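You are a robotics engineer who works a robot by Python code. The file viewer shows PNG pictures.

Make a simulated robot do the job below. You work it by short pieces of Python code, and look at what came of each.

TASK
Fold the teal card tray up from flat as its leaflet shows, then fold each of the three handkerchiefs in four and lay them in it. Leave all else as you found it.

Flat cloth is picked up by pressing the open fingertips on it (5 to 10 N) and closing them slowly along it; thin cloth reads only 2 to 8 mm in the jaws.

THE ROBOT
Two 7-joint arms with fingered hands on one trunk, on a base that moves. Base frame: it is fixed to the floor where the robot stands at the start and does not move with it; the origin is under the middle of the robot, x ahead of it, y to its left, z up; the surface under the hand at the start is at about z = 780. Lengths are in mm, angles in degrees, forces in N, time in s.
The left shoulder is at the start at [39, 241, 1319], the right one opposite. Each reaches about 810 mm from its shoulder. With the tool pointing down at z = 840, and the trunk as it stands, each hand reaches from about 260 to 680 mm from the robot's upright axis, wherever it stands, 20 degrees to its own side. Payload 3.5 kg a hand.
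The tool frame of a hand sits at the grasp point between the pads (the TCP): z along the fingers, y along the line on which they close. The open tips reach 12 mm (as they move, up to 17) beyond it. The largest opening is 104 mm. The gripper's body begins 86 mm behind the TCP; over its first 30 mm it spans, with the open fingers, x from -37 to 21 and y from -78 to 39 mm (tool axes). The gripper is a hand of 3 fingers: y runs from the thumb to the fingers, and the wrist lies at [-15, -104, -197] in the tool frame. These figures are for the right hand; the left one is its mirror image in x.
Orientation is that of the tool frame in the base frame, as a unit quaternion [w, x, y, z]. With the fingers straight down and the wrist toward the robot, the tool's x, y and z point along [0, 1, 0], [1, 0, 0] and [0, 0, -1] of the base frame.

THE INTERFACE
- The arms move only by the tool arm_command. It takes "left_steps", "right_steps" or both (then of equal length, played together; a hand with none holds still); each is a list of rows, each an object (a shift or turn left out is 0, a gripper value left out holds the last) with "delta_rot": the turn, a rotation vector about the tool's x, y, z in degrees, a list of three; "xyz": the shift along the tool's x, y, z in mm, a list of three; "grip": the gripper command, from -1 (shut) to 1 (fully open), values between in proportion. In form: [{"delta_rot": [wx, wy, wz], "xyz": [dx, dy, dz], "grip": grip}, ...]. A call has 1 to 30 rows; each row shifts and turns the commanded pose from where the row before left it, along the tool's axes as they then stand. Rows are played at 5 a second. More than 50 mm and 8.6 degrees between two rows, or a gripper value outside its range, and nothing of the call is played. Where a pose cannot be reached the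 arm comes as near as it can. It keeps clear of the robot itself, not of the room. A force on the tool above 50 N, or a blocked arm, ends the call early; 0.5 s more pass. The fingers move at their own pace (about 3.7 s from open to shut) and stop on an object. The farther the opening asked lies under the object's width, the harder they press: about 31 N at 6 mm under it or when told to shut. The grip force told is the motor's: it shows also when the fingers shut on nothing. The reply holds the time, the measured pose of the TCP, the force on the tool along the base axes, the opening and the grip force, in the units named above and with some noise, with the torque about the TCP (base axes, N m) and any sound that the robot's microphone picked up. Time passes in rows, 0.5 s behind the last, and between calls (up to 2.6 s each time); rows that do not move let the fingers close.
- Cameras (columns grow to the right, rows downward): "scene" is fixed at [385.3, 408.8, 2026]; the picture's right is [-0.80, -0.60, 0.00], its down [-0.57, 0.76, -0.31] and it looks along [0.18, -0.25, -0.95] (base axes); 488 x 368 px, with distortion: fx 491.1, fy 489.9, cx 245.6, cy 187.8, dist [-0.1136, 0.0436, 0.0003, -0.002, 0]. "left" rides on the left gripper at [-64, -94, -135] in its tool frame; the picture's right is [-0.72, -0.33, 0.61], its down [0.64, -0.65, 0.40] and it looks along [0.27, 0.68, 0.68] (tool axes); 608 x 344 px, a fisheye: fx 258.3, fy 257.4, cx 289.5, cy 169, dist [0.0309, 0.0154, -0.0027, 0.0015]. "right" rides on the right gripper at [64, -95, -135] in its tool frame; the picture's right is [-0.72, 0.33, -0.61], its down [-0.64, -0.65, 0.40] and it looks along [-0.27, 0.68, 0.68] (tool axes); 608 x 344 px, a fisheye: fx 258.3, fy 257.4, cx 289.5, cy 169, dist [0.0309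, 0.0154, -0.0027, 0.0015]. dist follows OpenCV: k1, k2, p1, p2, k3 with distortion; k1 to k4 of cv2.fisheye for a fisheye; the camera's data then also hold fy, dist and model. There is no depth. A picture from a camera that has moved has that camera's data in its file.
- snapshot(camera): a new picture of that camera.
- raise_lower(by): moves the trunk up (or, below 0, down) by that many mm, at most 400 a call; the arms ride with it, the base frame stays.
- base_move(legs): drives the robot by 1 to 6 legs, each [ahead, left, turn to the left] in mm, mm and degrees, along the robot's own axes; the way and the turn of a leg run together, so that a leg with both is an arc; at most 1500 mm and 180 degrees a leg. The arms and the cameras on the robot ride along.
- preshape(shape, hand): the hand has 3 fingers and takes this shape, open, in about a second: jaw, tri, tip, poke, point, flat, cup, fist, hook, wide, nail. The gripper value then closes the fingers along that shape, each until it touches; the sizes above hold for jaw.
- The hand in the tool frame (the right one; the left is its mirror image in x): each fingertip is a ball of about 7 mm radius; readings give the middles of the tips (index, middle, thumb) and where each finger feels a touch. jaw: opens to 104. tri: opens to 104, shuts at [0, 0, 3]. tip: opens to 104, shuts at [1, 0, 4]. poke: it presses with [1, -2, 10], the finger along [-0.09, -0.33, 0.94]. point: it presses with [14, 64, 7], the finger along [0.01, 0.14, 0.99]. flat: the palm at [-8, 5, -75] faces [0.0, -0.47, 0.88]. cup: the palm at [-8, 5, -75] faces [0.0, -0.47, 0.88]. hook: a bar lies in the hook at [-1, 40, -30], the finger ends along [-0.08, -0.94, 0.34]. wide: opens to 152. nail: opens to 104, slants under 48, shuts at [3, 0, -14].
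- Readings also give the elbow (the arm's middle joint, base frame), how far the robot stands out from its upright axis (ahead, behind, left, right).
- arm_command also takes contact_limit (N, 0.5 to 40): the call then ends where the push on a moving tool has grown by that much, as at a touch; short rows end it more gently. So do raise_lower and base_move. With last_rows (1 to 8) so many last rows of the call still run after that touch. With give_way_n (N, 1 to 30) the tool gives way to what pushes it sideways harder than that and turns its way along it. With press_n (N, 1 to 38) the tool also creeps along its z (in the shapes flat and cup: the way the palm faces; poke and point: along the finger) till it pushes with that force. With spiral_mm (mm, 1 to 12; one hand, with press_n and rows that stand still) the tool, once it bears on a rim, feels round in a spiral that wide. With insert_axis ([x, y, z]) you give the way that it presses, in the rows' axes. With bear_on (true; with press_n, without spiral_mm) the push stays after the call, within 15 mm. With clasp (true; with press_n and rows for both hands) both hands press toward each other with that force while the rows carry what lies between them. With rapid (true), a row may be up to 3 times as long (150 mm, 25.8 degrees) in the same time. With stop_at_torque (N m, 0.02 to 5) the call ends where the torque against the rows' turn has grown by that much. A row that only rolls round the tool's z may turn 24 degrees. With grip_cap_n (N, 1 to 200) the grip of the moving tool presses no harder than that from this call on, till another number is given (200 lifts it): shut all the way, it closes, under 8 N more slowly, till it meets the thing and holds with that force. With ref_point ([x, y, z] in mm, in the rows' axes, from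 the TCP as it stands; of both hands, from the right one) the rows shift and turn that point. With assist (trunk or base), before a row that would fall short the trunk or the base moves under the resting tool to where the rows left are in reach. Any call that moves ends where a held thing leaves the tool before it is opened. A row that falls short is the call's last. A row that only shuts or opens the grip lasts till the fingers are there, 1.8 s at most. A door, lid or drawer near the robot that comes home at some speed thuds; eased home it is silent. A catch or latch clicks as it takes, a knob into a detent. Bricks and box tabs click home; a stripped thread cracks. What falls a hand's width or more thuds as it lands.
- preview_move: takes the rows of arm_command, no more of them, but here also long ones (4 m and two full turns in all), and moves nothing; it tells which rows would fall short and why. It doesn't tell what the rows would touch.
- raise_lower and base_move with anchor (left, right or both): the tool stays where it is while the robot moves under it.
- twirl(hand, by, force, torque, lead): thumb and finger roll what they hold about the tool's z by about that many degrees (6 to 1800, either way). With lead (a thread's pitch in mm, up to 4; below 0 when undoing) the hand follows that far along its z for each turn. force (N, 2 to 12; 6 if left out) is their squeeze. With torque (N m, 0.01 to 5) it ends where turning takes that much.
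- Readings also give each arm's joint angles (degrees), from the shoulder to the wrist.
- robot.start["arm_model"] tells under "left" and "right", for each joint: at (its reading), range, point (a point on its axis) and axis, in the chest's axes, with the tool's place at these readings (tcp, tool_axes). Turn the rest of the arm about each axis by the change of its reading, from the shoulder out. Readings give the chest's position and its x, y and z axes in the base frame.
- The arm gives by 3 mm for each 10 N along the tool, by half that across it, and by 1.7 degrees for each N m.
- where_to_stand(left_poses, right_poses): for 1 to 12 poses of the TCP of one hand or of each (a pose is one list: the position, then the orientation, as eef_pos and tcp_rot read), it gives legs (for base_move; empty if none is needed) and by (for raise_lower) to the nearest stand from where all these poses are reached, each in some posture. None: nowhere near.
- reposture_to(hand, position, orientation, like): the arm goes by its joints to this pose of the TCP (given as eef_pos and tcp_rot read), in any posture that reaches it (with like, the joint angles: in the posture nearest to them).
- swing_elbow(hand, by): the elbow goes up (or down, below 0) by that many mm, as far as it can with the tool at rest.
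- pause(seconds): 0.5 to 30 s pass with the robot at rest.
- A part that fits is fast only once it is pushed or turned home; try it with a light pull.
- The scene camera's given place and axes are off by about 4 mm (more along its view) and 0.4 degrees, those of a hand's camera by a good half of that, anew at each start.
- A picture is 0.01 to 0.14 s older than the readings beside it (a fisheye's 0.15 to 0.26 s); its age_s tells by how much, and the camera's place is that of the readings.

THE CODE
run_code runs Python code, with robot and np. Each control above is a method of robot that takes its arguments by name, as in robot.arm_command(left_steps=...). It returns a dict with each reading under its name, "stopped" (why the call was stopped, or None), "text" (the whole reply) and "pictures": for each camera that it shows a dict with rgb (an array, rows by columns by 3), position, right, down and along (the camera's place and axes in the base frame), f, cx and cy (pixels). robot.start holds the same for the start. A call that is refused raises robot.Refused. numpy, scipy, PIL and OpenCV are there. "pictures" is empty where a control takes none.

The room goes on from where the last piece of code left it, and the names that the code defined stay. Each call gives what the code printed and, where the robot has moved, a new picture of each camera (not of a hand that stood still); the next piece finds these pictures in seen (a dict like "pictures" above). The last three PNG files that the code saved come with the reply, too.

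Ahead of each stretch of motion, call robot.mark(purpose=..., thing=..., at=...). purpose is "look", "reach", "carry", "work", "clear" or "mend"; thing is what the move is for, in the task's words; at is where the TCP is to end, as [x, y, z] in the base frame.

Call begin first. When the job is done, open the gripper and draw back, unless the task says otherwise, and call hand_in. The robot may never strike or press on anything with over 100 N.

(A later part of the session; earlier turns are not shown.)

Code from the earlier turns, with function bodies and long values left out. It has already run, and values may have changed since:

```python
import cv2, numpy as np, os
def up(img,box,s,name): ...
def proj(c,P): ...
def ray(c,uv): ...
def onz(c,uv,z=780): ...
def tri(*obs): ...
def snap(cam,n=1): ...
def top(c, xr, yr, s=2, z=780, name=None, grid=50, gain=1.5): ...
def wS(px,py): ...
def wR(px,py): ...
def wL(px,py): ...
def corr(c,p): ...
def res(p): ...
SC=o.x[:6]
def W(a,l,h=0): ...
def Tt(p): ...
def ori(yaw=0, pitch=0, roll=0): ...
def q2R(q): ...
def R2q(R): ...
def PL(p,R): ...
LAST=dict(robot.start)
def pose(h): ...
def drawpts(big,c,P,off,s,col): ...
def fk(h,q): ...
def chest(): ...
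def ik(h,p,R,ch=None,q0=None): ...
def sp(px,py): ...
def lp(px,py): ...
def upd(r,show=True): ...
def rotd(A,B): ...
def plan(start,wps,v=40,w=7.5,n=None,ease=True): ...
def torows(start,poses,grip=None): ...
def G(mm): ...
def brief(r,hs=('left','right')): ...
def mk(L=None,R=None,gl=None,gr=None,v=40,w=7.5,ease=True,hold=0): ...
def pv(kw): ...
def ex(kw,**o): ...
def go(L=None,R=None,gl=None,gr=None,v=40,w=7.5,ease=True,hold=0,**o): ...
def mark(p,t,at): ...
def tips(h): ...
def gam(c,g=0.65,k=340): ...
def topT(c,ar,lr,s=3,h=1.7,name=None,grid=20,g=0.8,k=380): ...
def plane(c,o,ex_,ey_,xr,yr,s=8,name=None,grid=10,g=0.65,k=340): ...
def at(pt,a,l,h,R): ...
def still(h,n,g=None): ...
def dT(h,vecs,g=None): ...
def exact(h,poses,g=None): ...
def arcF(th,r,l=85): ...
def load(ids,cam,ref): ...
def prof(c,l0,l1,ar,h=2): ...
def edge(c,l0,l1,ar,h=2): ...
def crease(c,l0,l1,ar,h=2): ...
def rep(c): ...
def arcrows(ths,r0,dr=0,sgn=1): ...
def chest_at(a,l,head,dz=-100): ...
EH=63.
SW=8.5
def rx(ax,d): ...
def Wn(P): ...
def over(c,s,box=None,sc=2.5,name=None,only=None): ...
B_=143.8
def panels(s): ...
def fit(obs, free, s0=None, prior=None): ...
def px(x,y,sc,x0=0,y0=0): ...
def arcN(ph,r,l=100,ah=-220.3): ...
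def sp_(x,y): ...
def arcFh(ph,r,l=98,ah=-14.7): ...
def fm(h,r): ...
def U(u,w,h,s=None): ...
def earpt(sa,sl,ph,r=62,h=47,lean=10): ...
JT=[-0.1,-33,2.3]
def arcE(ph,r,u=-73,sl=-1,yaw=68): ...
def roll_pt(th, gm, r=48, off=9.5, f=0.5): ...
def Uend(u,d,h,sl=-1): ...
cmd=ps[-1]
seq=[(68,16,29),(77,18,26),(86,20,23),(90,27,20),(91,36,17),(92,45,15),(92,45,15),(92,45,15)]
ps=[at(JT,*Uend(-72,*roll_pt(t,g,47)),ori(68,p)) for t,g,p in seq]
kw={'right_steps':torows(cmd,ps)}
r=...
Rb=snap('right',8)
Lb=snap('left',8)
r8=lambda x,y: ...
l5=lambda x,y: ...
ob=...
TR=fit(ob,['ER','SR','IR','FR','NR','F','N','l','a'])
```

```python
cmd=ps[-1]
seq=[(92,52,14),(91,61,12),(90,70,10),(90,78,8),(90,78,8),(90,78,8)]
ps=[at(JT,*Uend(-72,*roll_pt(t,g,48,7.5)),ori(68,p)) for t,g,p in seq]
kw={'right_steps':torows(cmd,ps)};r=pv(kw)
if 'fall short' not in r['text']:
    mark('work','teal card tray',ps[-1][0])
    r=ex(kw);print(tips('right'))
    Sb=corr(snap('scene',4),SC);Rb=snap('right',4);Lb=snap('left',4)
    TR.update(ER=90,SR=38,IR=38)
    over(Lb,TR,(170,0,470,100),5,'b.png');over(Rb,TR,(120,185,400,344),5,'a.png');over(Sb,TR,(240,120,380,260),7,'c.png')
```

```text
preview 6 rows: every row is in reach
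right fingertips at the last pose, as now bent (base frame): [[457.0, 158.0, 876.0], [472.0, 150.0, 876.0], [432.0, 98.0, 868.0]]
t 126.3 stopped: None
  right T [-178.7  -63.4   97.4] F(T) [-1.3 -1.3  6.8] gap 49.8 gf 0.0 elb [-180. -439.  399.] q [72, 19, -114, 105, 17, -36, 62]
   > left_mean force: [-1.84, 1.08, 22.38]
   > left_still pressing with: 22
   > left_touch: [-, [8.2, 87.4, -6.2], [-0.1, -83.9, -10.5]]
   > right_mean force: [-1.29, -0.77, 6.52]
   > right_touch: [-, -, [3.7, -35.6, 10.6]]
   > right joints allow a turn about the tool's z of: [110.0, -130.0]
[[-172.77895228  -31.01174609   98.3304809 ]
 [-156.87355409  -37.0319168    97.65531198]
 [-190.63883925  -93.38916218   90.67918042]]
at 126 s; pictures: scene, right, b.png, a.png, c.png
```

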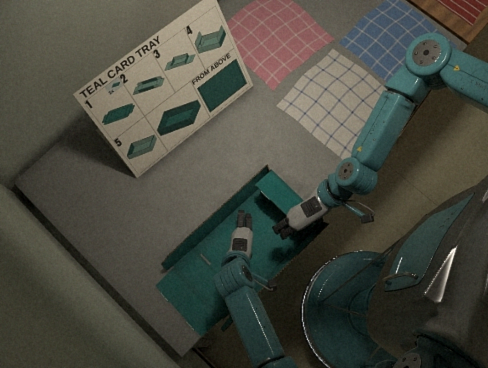

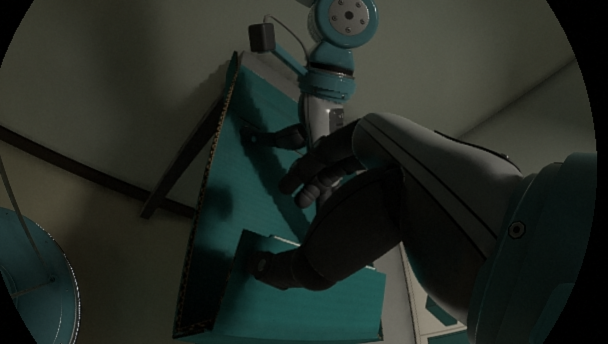

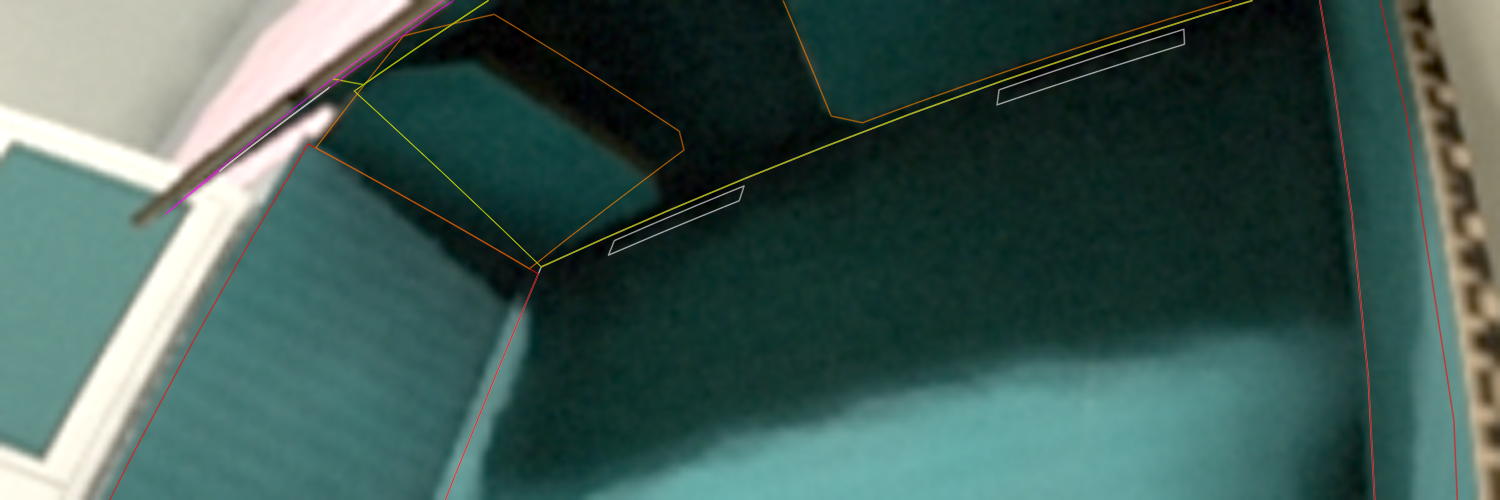

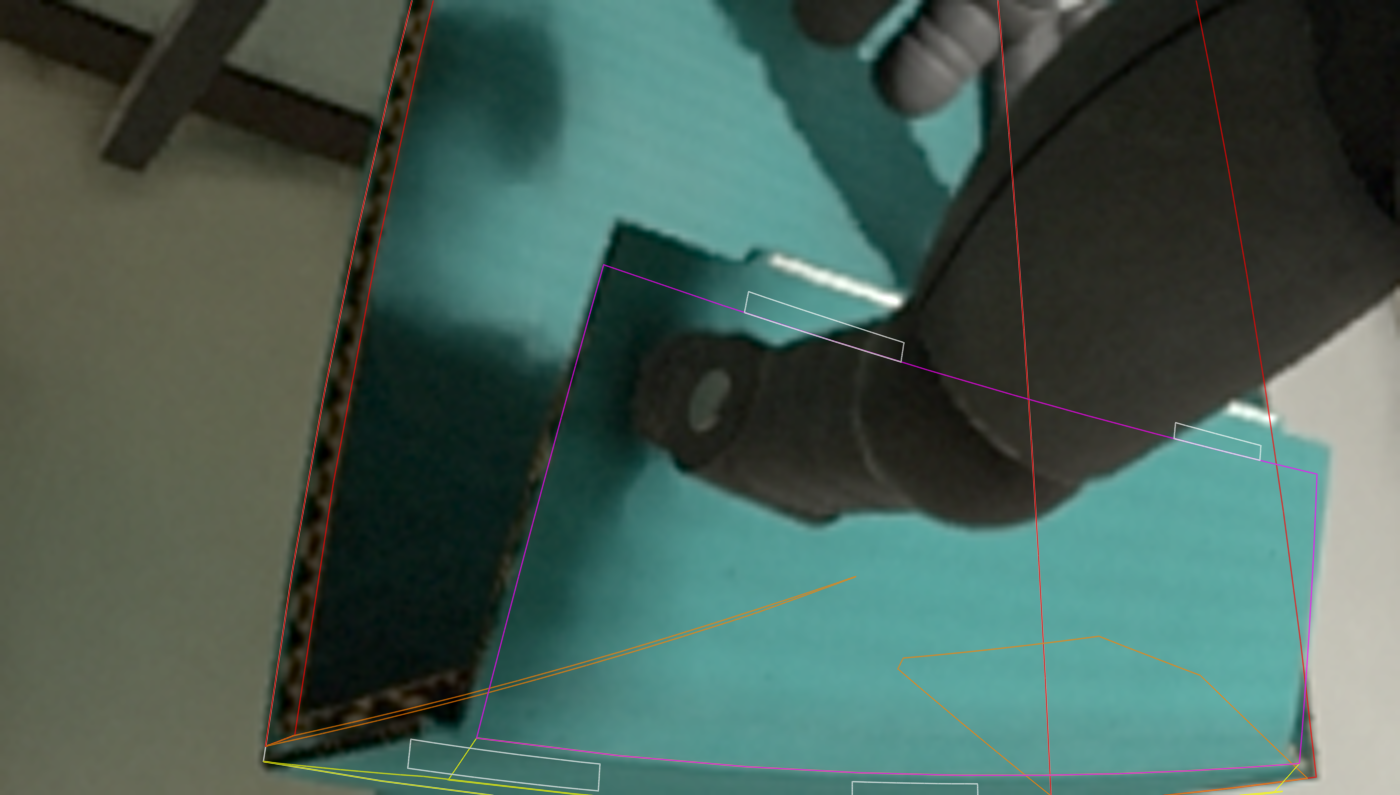

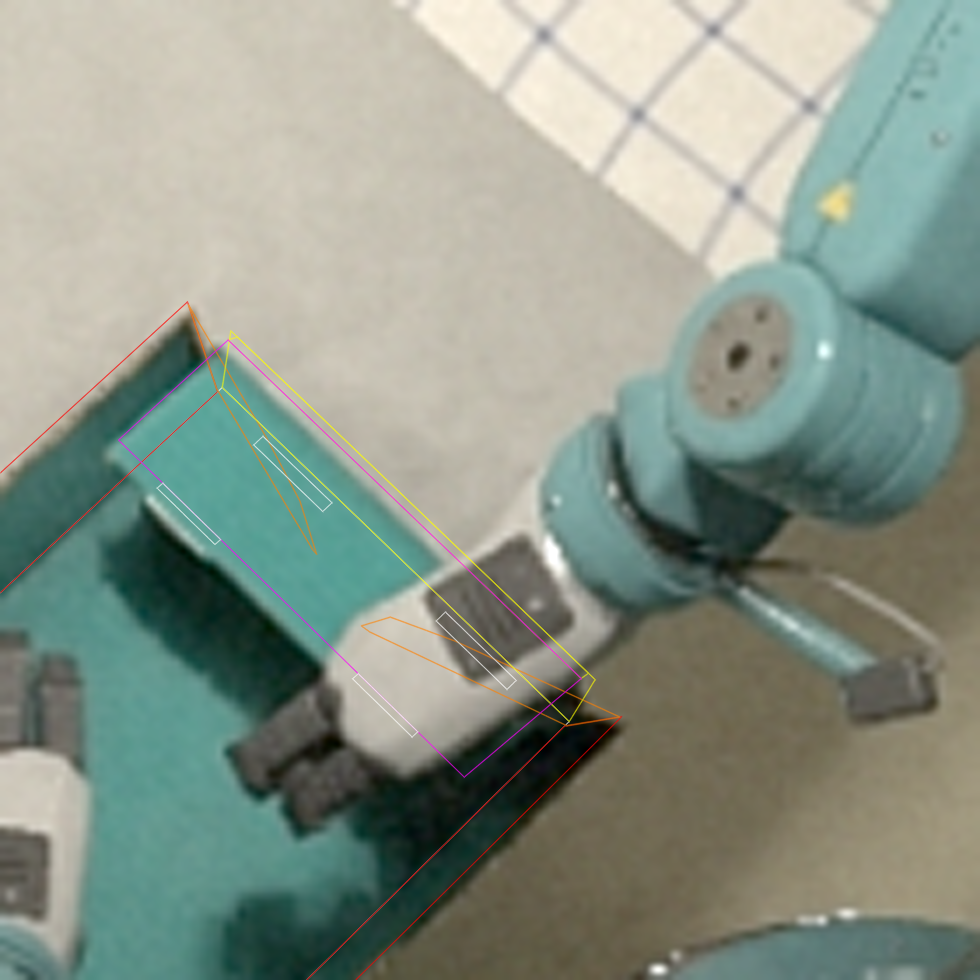

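```python
def jt(g): return [0,-(g/2+8),2.6]
def jf(g): return [-2.2,g/2+7.4,3.8]
cmd=ps[-1]
seq=[(50,51,84,-71,69,9),(45,49,81,-68,71,10),(40,46,80,-65,73,11),(35,43,79.5,-62,75,12),(30,40,79,-59,77,13),(25,37,79,-56,79,14),(20,34,79,-53,81,14),(16,31,79,-51,82,14),(16,30,79,-50,83,12),(16,30,79,-50,83,6),(16,30,79.5,-50,83,0),(16,30,80,-50,83,-3),(16,30,80,-50,83,-3)]
ps=[at(jt(g),*Uend(u,d,h_),ori(y,p)) for g,d,h_,u,y,p in seq]
kw={'right_steps':torows(cmd,ps,[G(s[0]) for s in seq])};r=pv(kw)
if 'fall short' not in r['text']:
    mark('work','teal card tray',ps[-1][0])
    r=ex(kw);print(tips('right'))
    Sb=corr(snap('scene',4),SC);Rb=snap('right',4);Lb=snap('left',4)
    TR.update(ER=92,SR=45,IR=43)
    over(Lb,TR,(170,0,470,100),5,'b.png');over(Rb,TR,(120,185,400,344),5,'a.png');over(Sb,TR,(240,120,380,260),7,'c.png')
```

```text
preview 13 rows: every row is in reach
right fingertips at the last pose, as now bent (base frame): [[456.0, 122.0, 856.0], [472.0, 118.0, 856.0], [447.0, 57.0, 861.0]]
t 129.1 stopped: stopped in row 10 (right hand): the held thing left the tool; the commanded pose is now the measured one
  right T [-168.2  -97.9   86.4] F(T) [-1.   0.6  4.1] gap 15.7 gf 0.0 elb [-166. -446.  444.] q [82, 20, -127, 100, 20, -13, 58]
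   > left_still pressing with: 22
   > left_touch: [-, [8.2, 86.5, -6.8], [0.0, -83.9, -11.0]]
   > right_touch: [-, [-6.8, 13.3, 11.9], [3.7, -19.2, 11.2]]
   > right joints allow a turn about the tool's z of: [130.0, -140.0]
   > stopped in row 10 (right hand): the held thing left the tool; the commanded pose is now the measured one
[[-173.06791764  -81.69795992   84.00231207]
 [-154.84118383  -83.3896948    84.47581803]
 [-169.79911017 -113.10337702   81.97631246]]
at 129 s; pictures: scene, right, b.png, a.png, c.png
```

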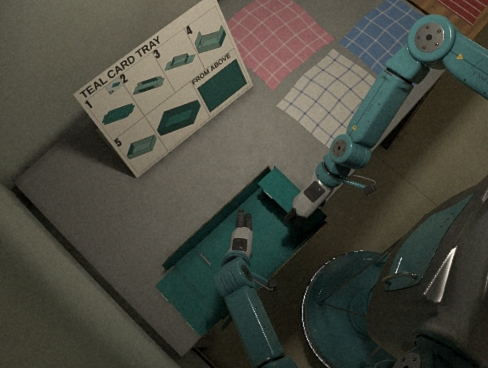

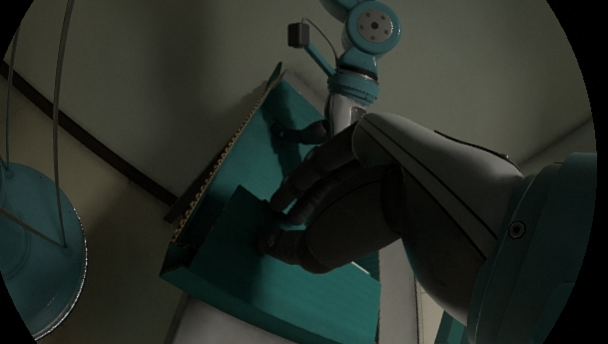

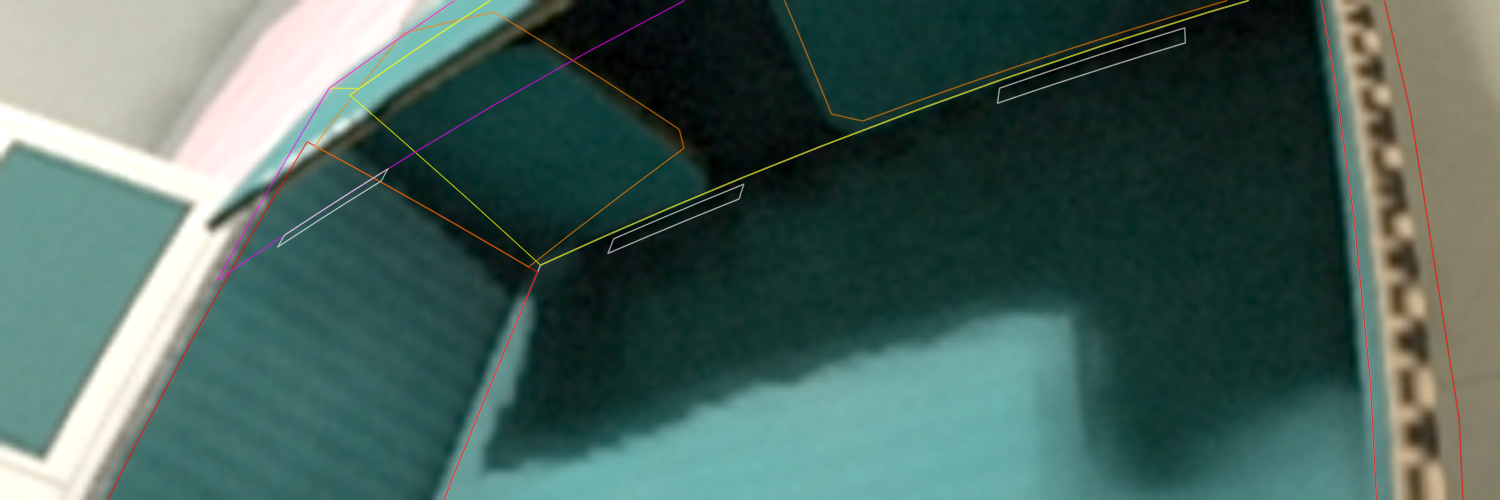

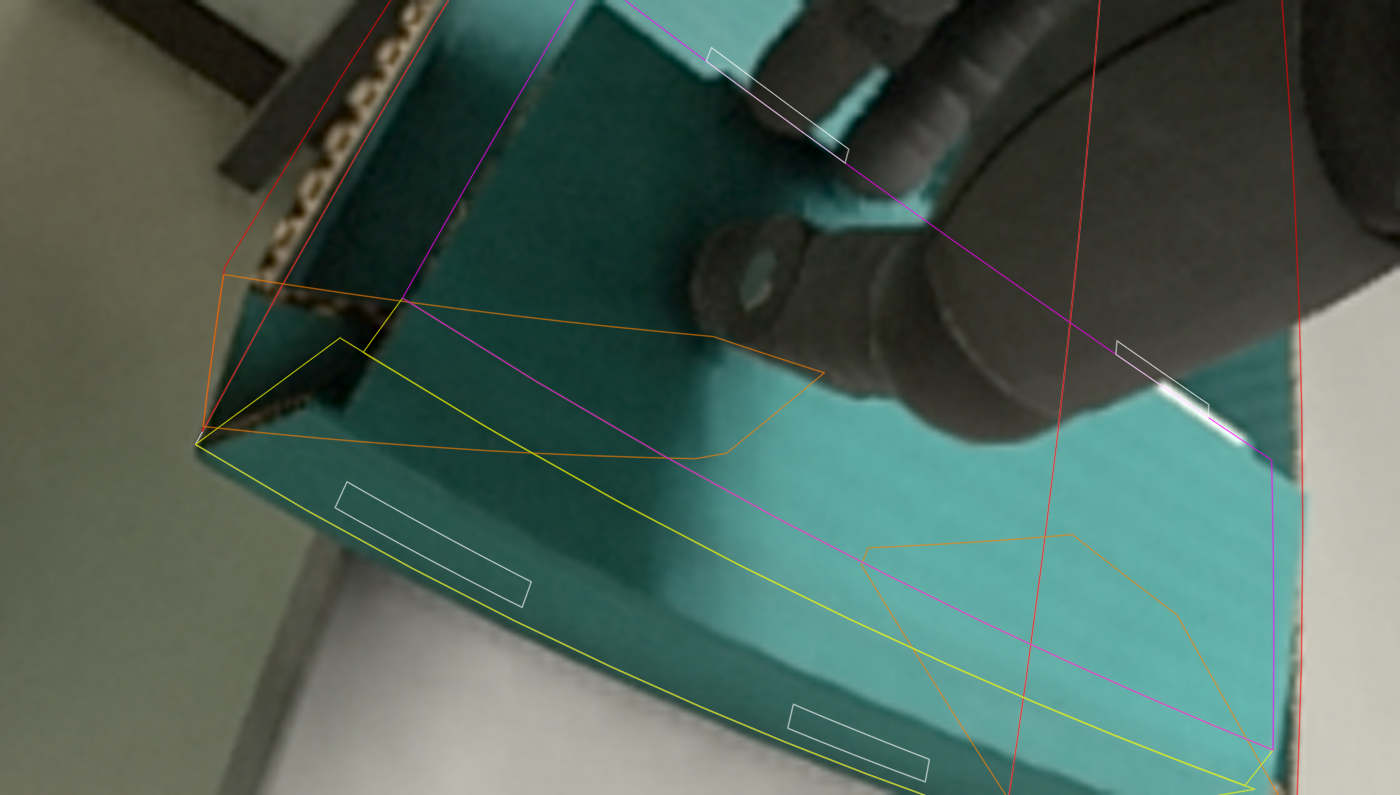

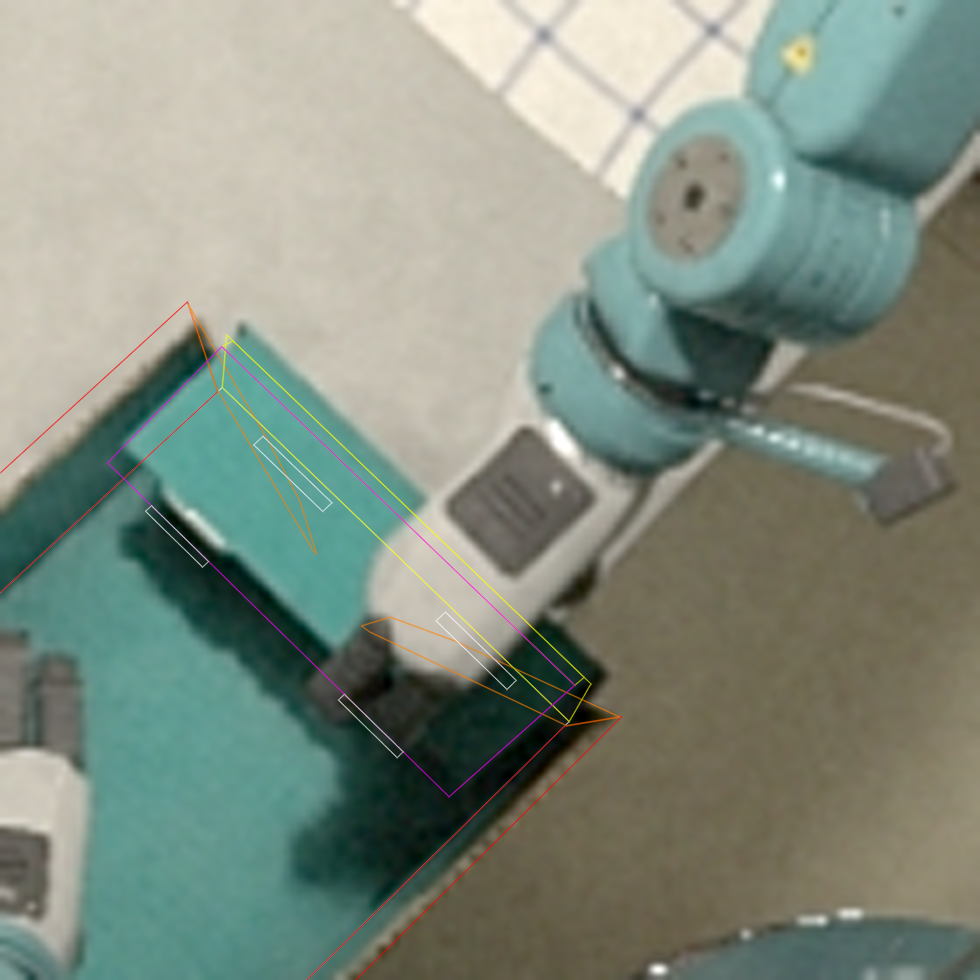

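```python
r5=lambda x,y:px(x,y,5,120,185);s7=lambda x,y:px(x,y,7,240,120)
ob=[(Rb,r5(600,0),'IR',2),(Rb,r5(1304,492),'IR',1),(Rb,r5(310,398),'ER',2),(Lb,l5(210,226),'IR',1),(Lb,l5(500,35),'IR',1,2),(Sb,s7(122,448),'IR',1),(Sb,s7(242,325),'ER',1),(Sb,s7(603,668),'ER',2),
(Lb,l5(705,180),'FR',4),(Lb,l5(840,125),'NR',4),(Lb,l5(1390,200),'N',1,2),(Rb,r5(340,150),'N',1,2),(Sb,s7(100,412),'F',1,2),(Rb,r5(197,452),'floor',2)]
TR=fit(ob,['ER','SR','IR','FR','NR','F','N','l','a'])
over(Lb,TR,(170,0,470,100),5,'b.png');over(Rb,TR,(120,155,400,344),5,'a.png')
def Uinv(p,s=None):
    s=s or TR;v=rx([0,0,1],-s['yaw'])@(np.array(p)-[s['a'],s['l'],0]);return v
print([ (lambda v:(v[0].round(1),(B_+v[1]).round(1),v[2].round(1)))(Uinv(t)) for t in tips('right')])
P=panels(TR);print('roll',[(B_+Uinv(P[k][i])[1],P[k][i][2]) for k,i in(('SR',0),('IR',0),('IR',1))])
```

```text
{'ER': np.float64(86.3), 'SR': np.float64(48.0), 'IR': np.float64(40.0), 'FR': np.float64(112.8), 'NR': np.float64(111.4), 'F': np.float64(78.7), 'N': np.float64(78.9), 'l': np.float64(-6.2), 'a': np.float64(-112.1)} rms 0.72
[(np.float64(-56.7), np.float64(65.1), np.float64(84.0)), (np.float64(-38.5), np.float64(64.4), np.float64(84.5)), (np.float64(-51.8), np.float64(33.9), np.float64(82.0))]
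roll [(np.float64(-4.113606879880507), np.float64(64.36555685300019)), (np.float64(1.8151603281619089), np.float64(70.45651075143358)), (np.float64(62.50231535697739), np.float64(76.62653623829462))]
at 129 s; pictures: b.png, a.png
```

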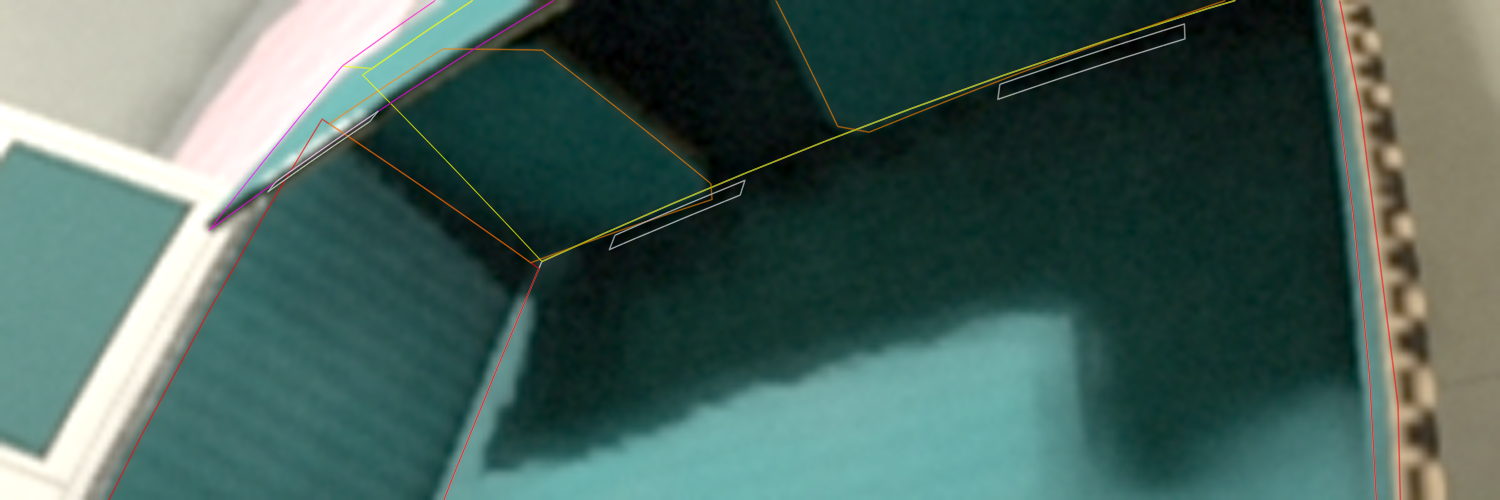

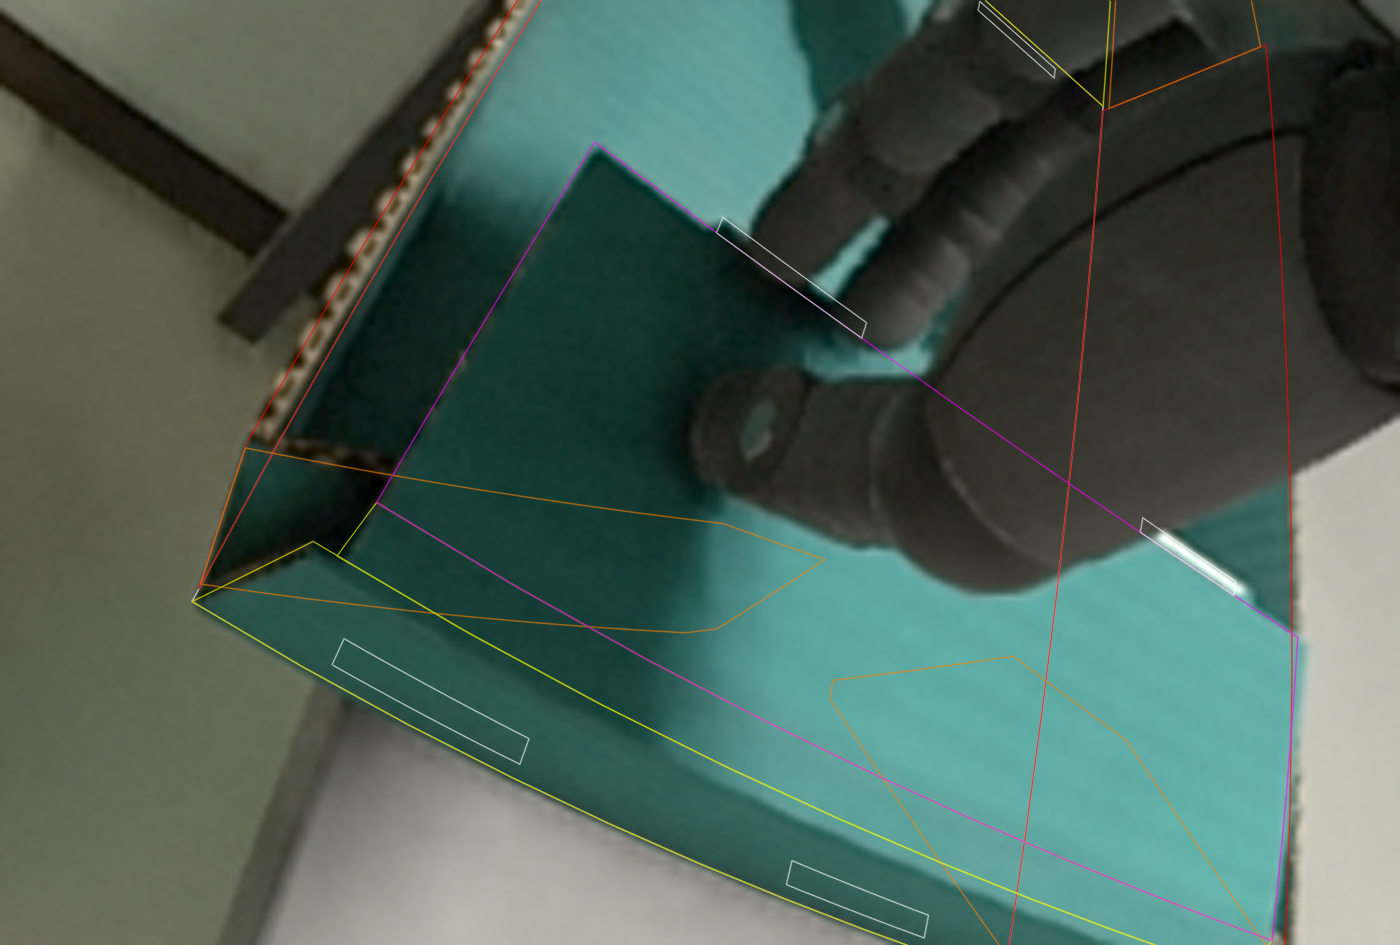

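```python
seq=[(10,34,81,6),(4,34,80.5,6),(0,34,80.5,6),(0,34,80.5,2),(0,34,80.5,-4),(0,34,81,-9),(0,34,81,-9)]
ps=[at(jt(g),*Uend(-52,d,h_),ori(83,p)) for g,d,h_,p in seq]
kw=exact('right',ps,-1);r=pv(kw)
if 'fall short' not in r['text']:
    r=ex(kw,grip_cap_n=10)
    def tp(): return [(lambda v:(float(v[0].round(1)),float((B_+v[1]).round(1)),float(v[2].round(1))))(Uinv(t)) for t in tips('right')]
    print(tp())
    Sb=corr(snap('scene',4),SC);Rb=snap('right',4);Lb=snap('left',4)
    over(Lb,TR,(170,0,470,100),5,'b.png');over(Rb,TR,(120,155,400,344),5,'a.png');over(Sb,TR,(240,120,380,260),7,'c.png')
```

```text
preview 7 rows: every row is in reach
right fingertips at the last pose, as now bent (base frame): [[450.0, 99.0, 856.0], [466.0, 95.0, 856.0], [448.0, 68.0, 862.0]]
t 131.1 stopped: stopped in row 6 (right hand): the held thing left the tool; the commanded pose is now the measured one
  right T [-168.4 -102.9   83.7] F(T) [-1.3  0.9  2.4] gap 3.3 gf 10.1 elb [-153. -369.  503.] q [95, 5, -139, 98, 43, -15, 55]
   > left_still pressing with: 22
   > left_touch: [-, [7.9, 87.3, -5.8], [-0.2, -84.0, -11.2]]
   > right joints allow a turn about the tool's z of: [170.0, 0.0]
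   > stopped in row 6 (right hand): the held thing left the tool; the commanded pose is now the measured one
[(-56.2, 53.3, 79.3), (-39.3, 47.9, 79.6), (-52.1, 43.5, 82.9)]
at 131 s; pictures: scene, right, b.png, a.png, c.png
```

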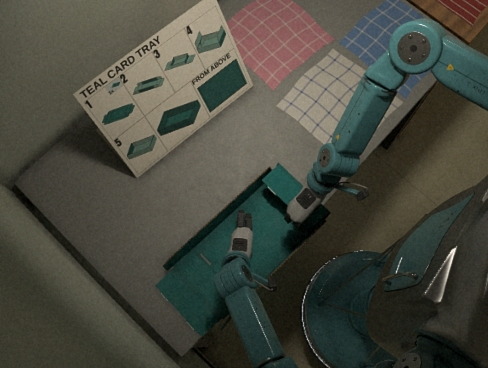

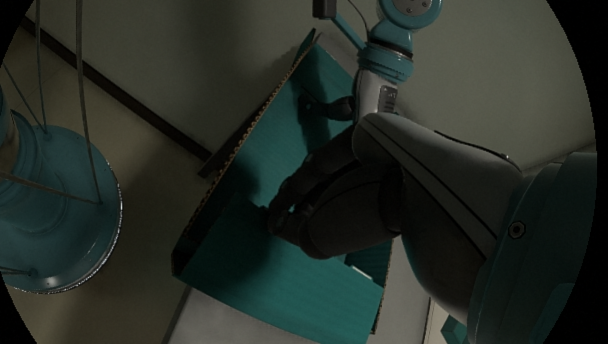

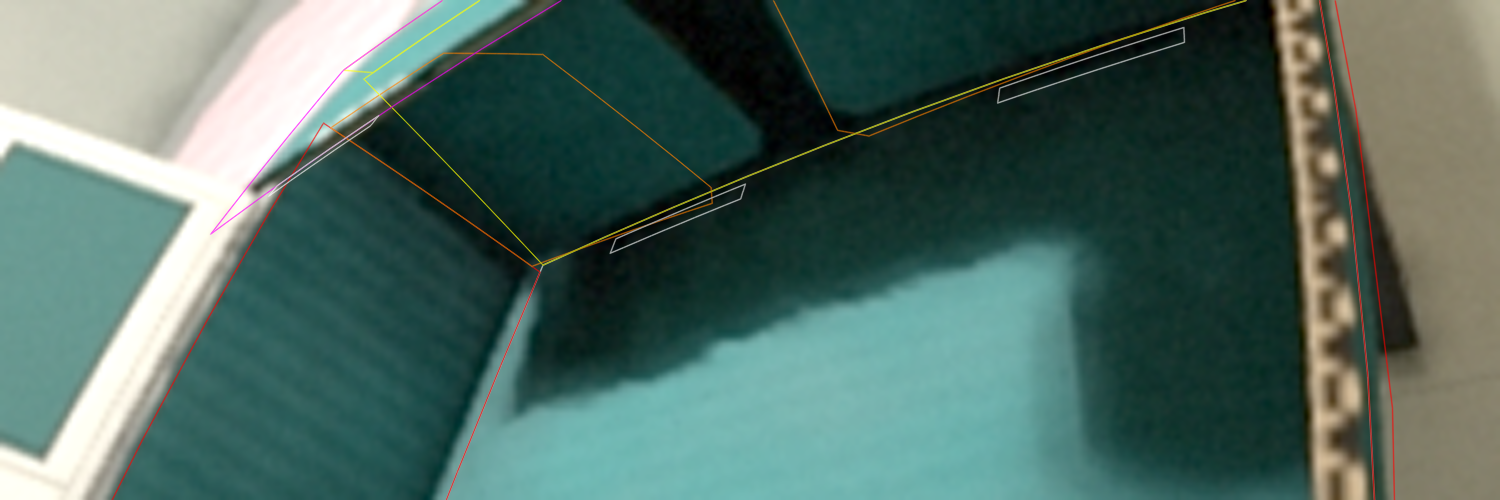

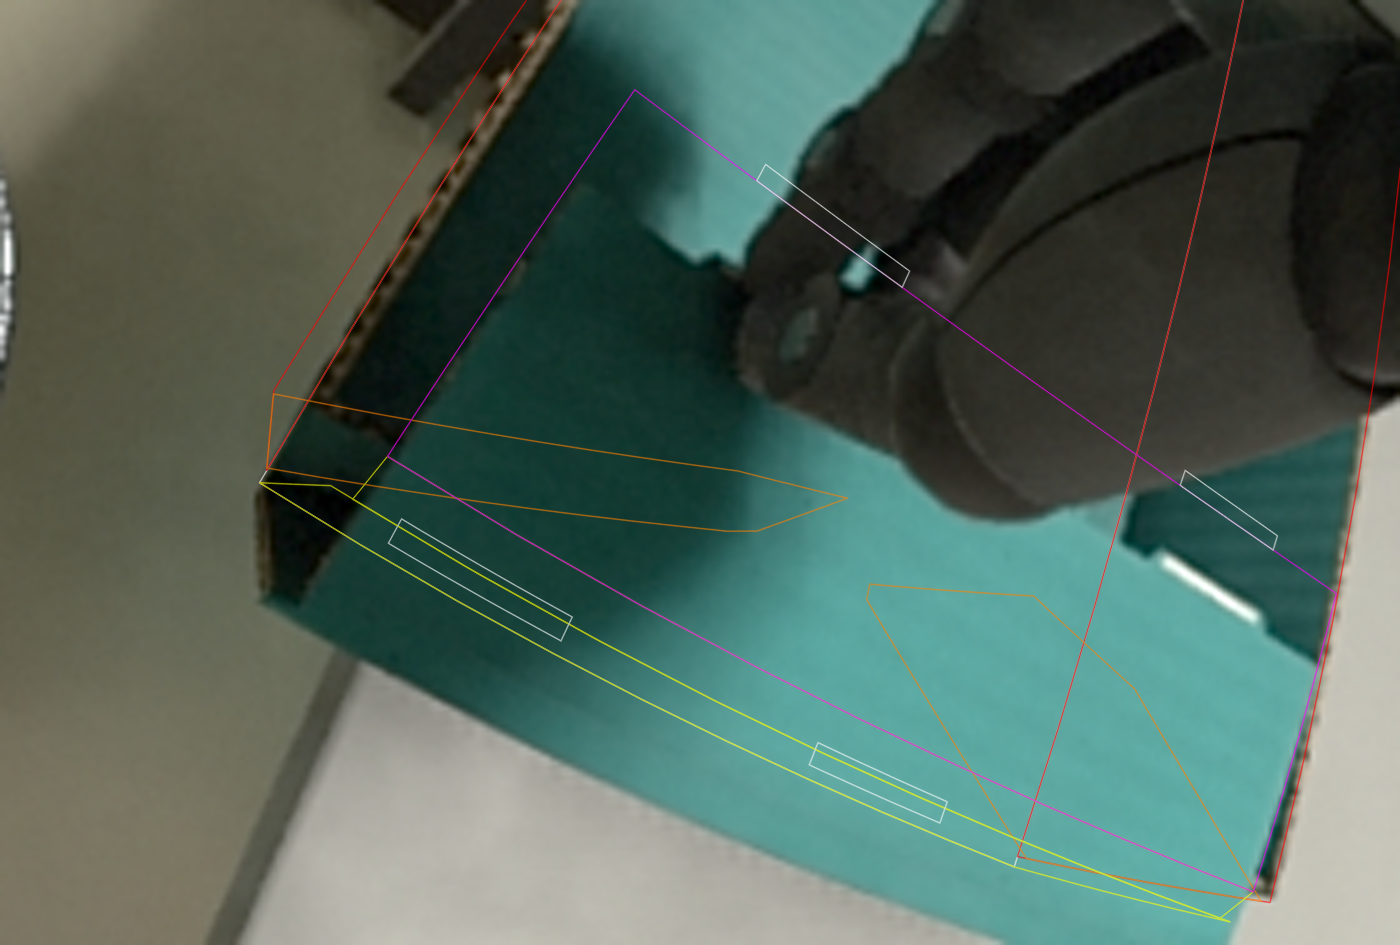

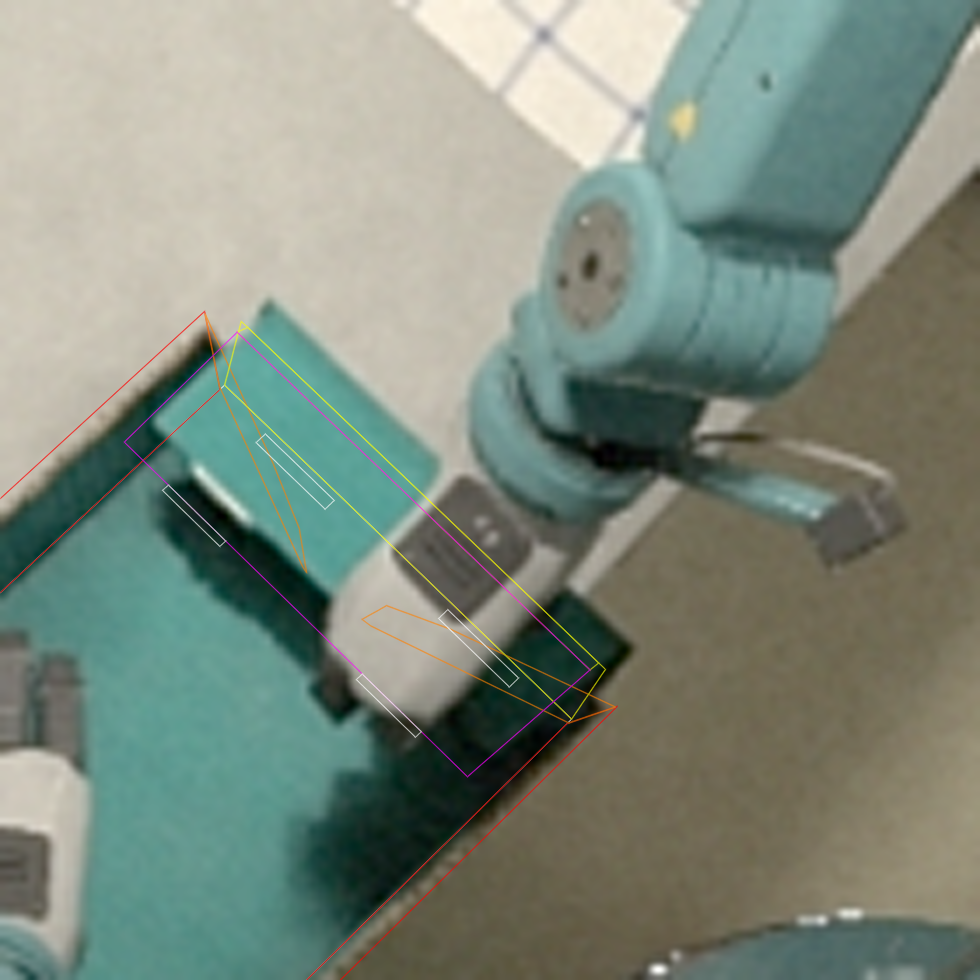

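```python
cs=corr(snap('scene',4),SC);cl=snap('left',3);cr=snap('right',3)
from PIL import Image
Image.fromarray(cl['rgb'].astype(np.uint8)).resize((1216,688),Image.LANCZOS).save('l.png')
Image.fromarray(cr['rgb'].astype(np.uint8)).resize((1216,688),Image.LANCZOS).save('r.png')
Image.fromarray(cs['rgb'].astype(np.uint8)).resize((1220,920),Image.LANCZOS).save('s.png')
print(tp())
```

```text
[(-56.2, 53.3, 79.3), (-39.3, 47.9, 79.6), (-52.1, 43.5, 82.9)]
at 131 s; pictures: l.png, r.png, s.png
```

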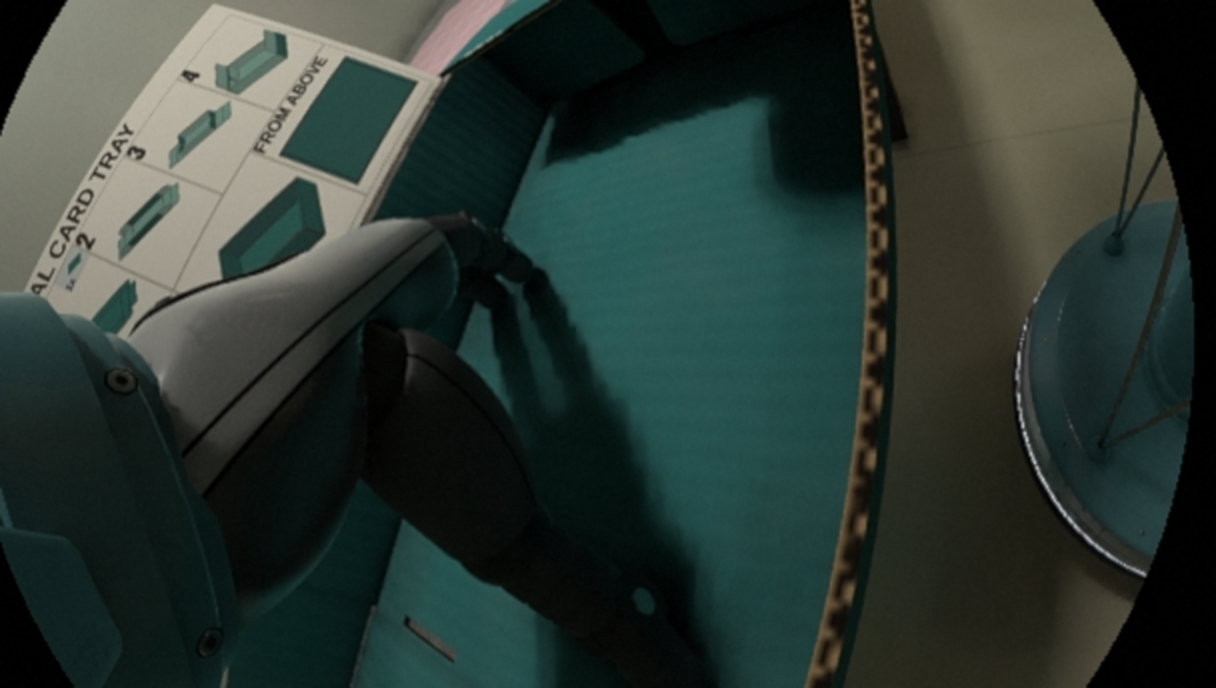

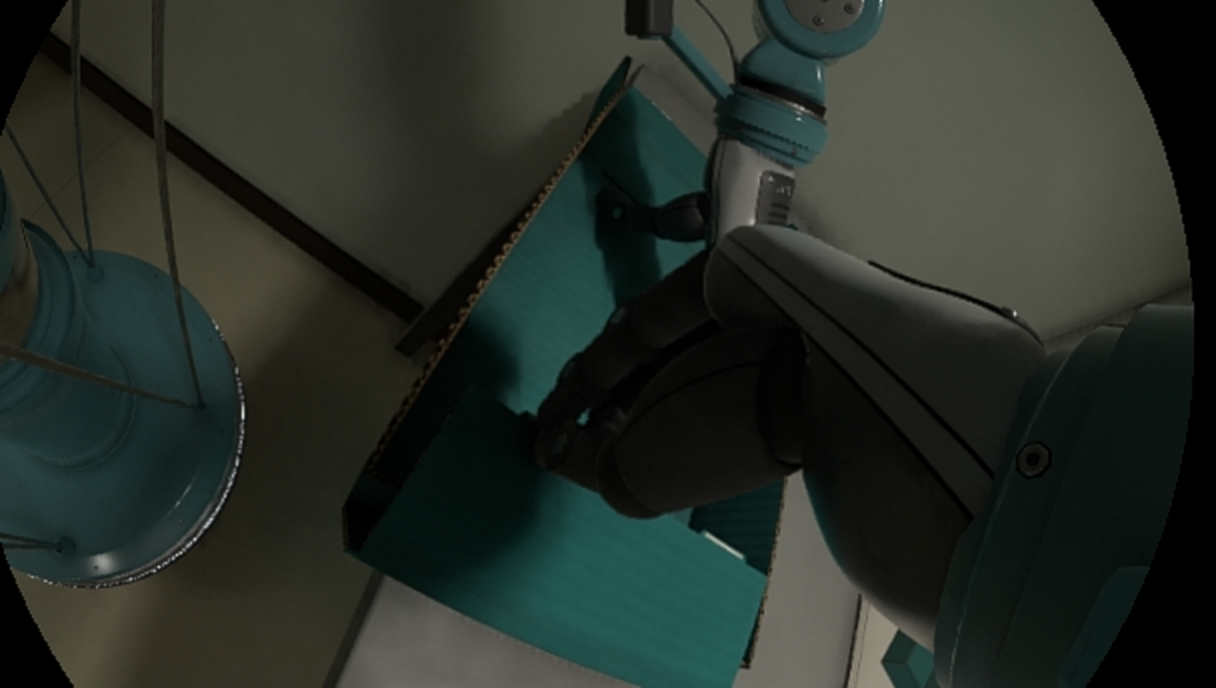

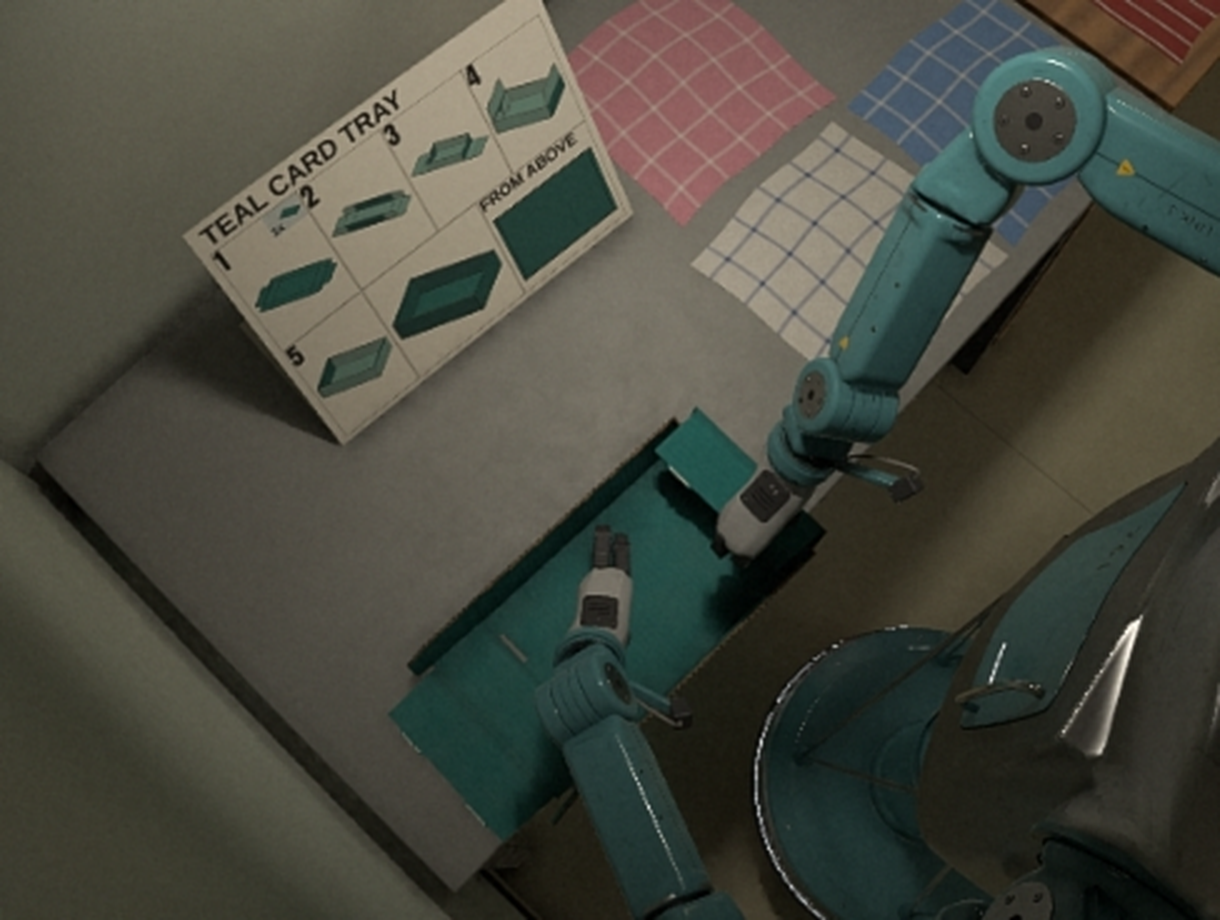

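```python
S1=dict(TR,F=83.5,N=83.5,FR=103,NR=103,ER=74,SR=55,IR=48)
over(cr,S1,(130,130,450,344),4,'r.png');over(cl,S1,(170,0,480,150),4,'l.png');over(cs,S1,(230,140,350,250),9,'s.png')
print(LAST['text'] if 'text' in LAST else '')
```

```text
time_s: 131.1
left_eef_pos: [530.6, 224.1, 774.5]
left_tcp_rot: [0.01, 0.957, 0.291, 0.009]
left_ft_force: [-2.1, 0.8, 22.6]
left_still pressing with: 22
left_torque: [-0.26, -0.32, 0.1]
left_finger_gap: 151.8
left_grip_force: 0.1
left_shape: wide
left_fingertips: [[-5.8, 81.7, -13.6], [10.8, 83.2, -13.1], [0.1, -84.4, -16.6]]
left_touch: [-, [7.9, 87.3, -5.8], [-0.2, -84.0, -11.2]]
left_joint angles: [21.6, 29.5, -40.7, 81.0, 57.0, -45.2, -38.0]
left_elbow: [241.0, 440.0, 1047.0]
right_eef_pos: [453.1, 86.1, 864.0]
right_tcp_rot: [-0.005, 0.116, 0.992, -0.053]
right_ft_force: [-1.2, 1.0, 2.4]
right_torque: [-0.03, -0.1, -0.04]
right_finger_gap: 3.3
right_grip_force: 10.1
right_shape: jaw
right_fingertips: [[5.9, 9.2, 3.4], [-11.3, 4.9, 3.6], [1.1, -0.7, 0.9]]
right_joint angles: [94.6, 4.9, -139.3, 97.6, 43.1, -15.1, 55.0]
right_elbow: [439.0, -180.0, 1283.0]
right joints allow a turn about the tool's z of: [170.0, 0.0]
trunk travel left (down, up): [-395.0, 359.0]
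robot x, y, heading: [93.7, 70.7, -0.1]
stands out: [510.0, 240.0, 450.0, 310.0]
chest position: [114.3, 67.4, 1300.7]
chest axes: [[0.998, 0.0, -0.0627], [0.0, 1.0, 0.0004], [0.0627, -0.0004, 0.998]]
stopped in row 6 (right hand): the held thing left the tool; the commanded pose is now the measured one
at 131 s; pictures: r.png, l.png, s.png
```

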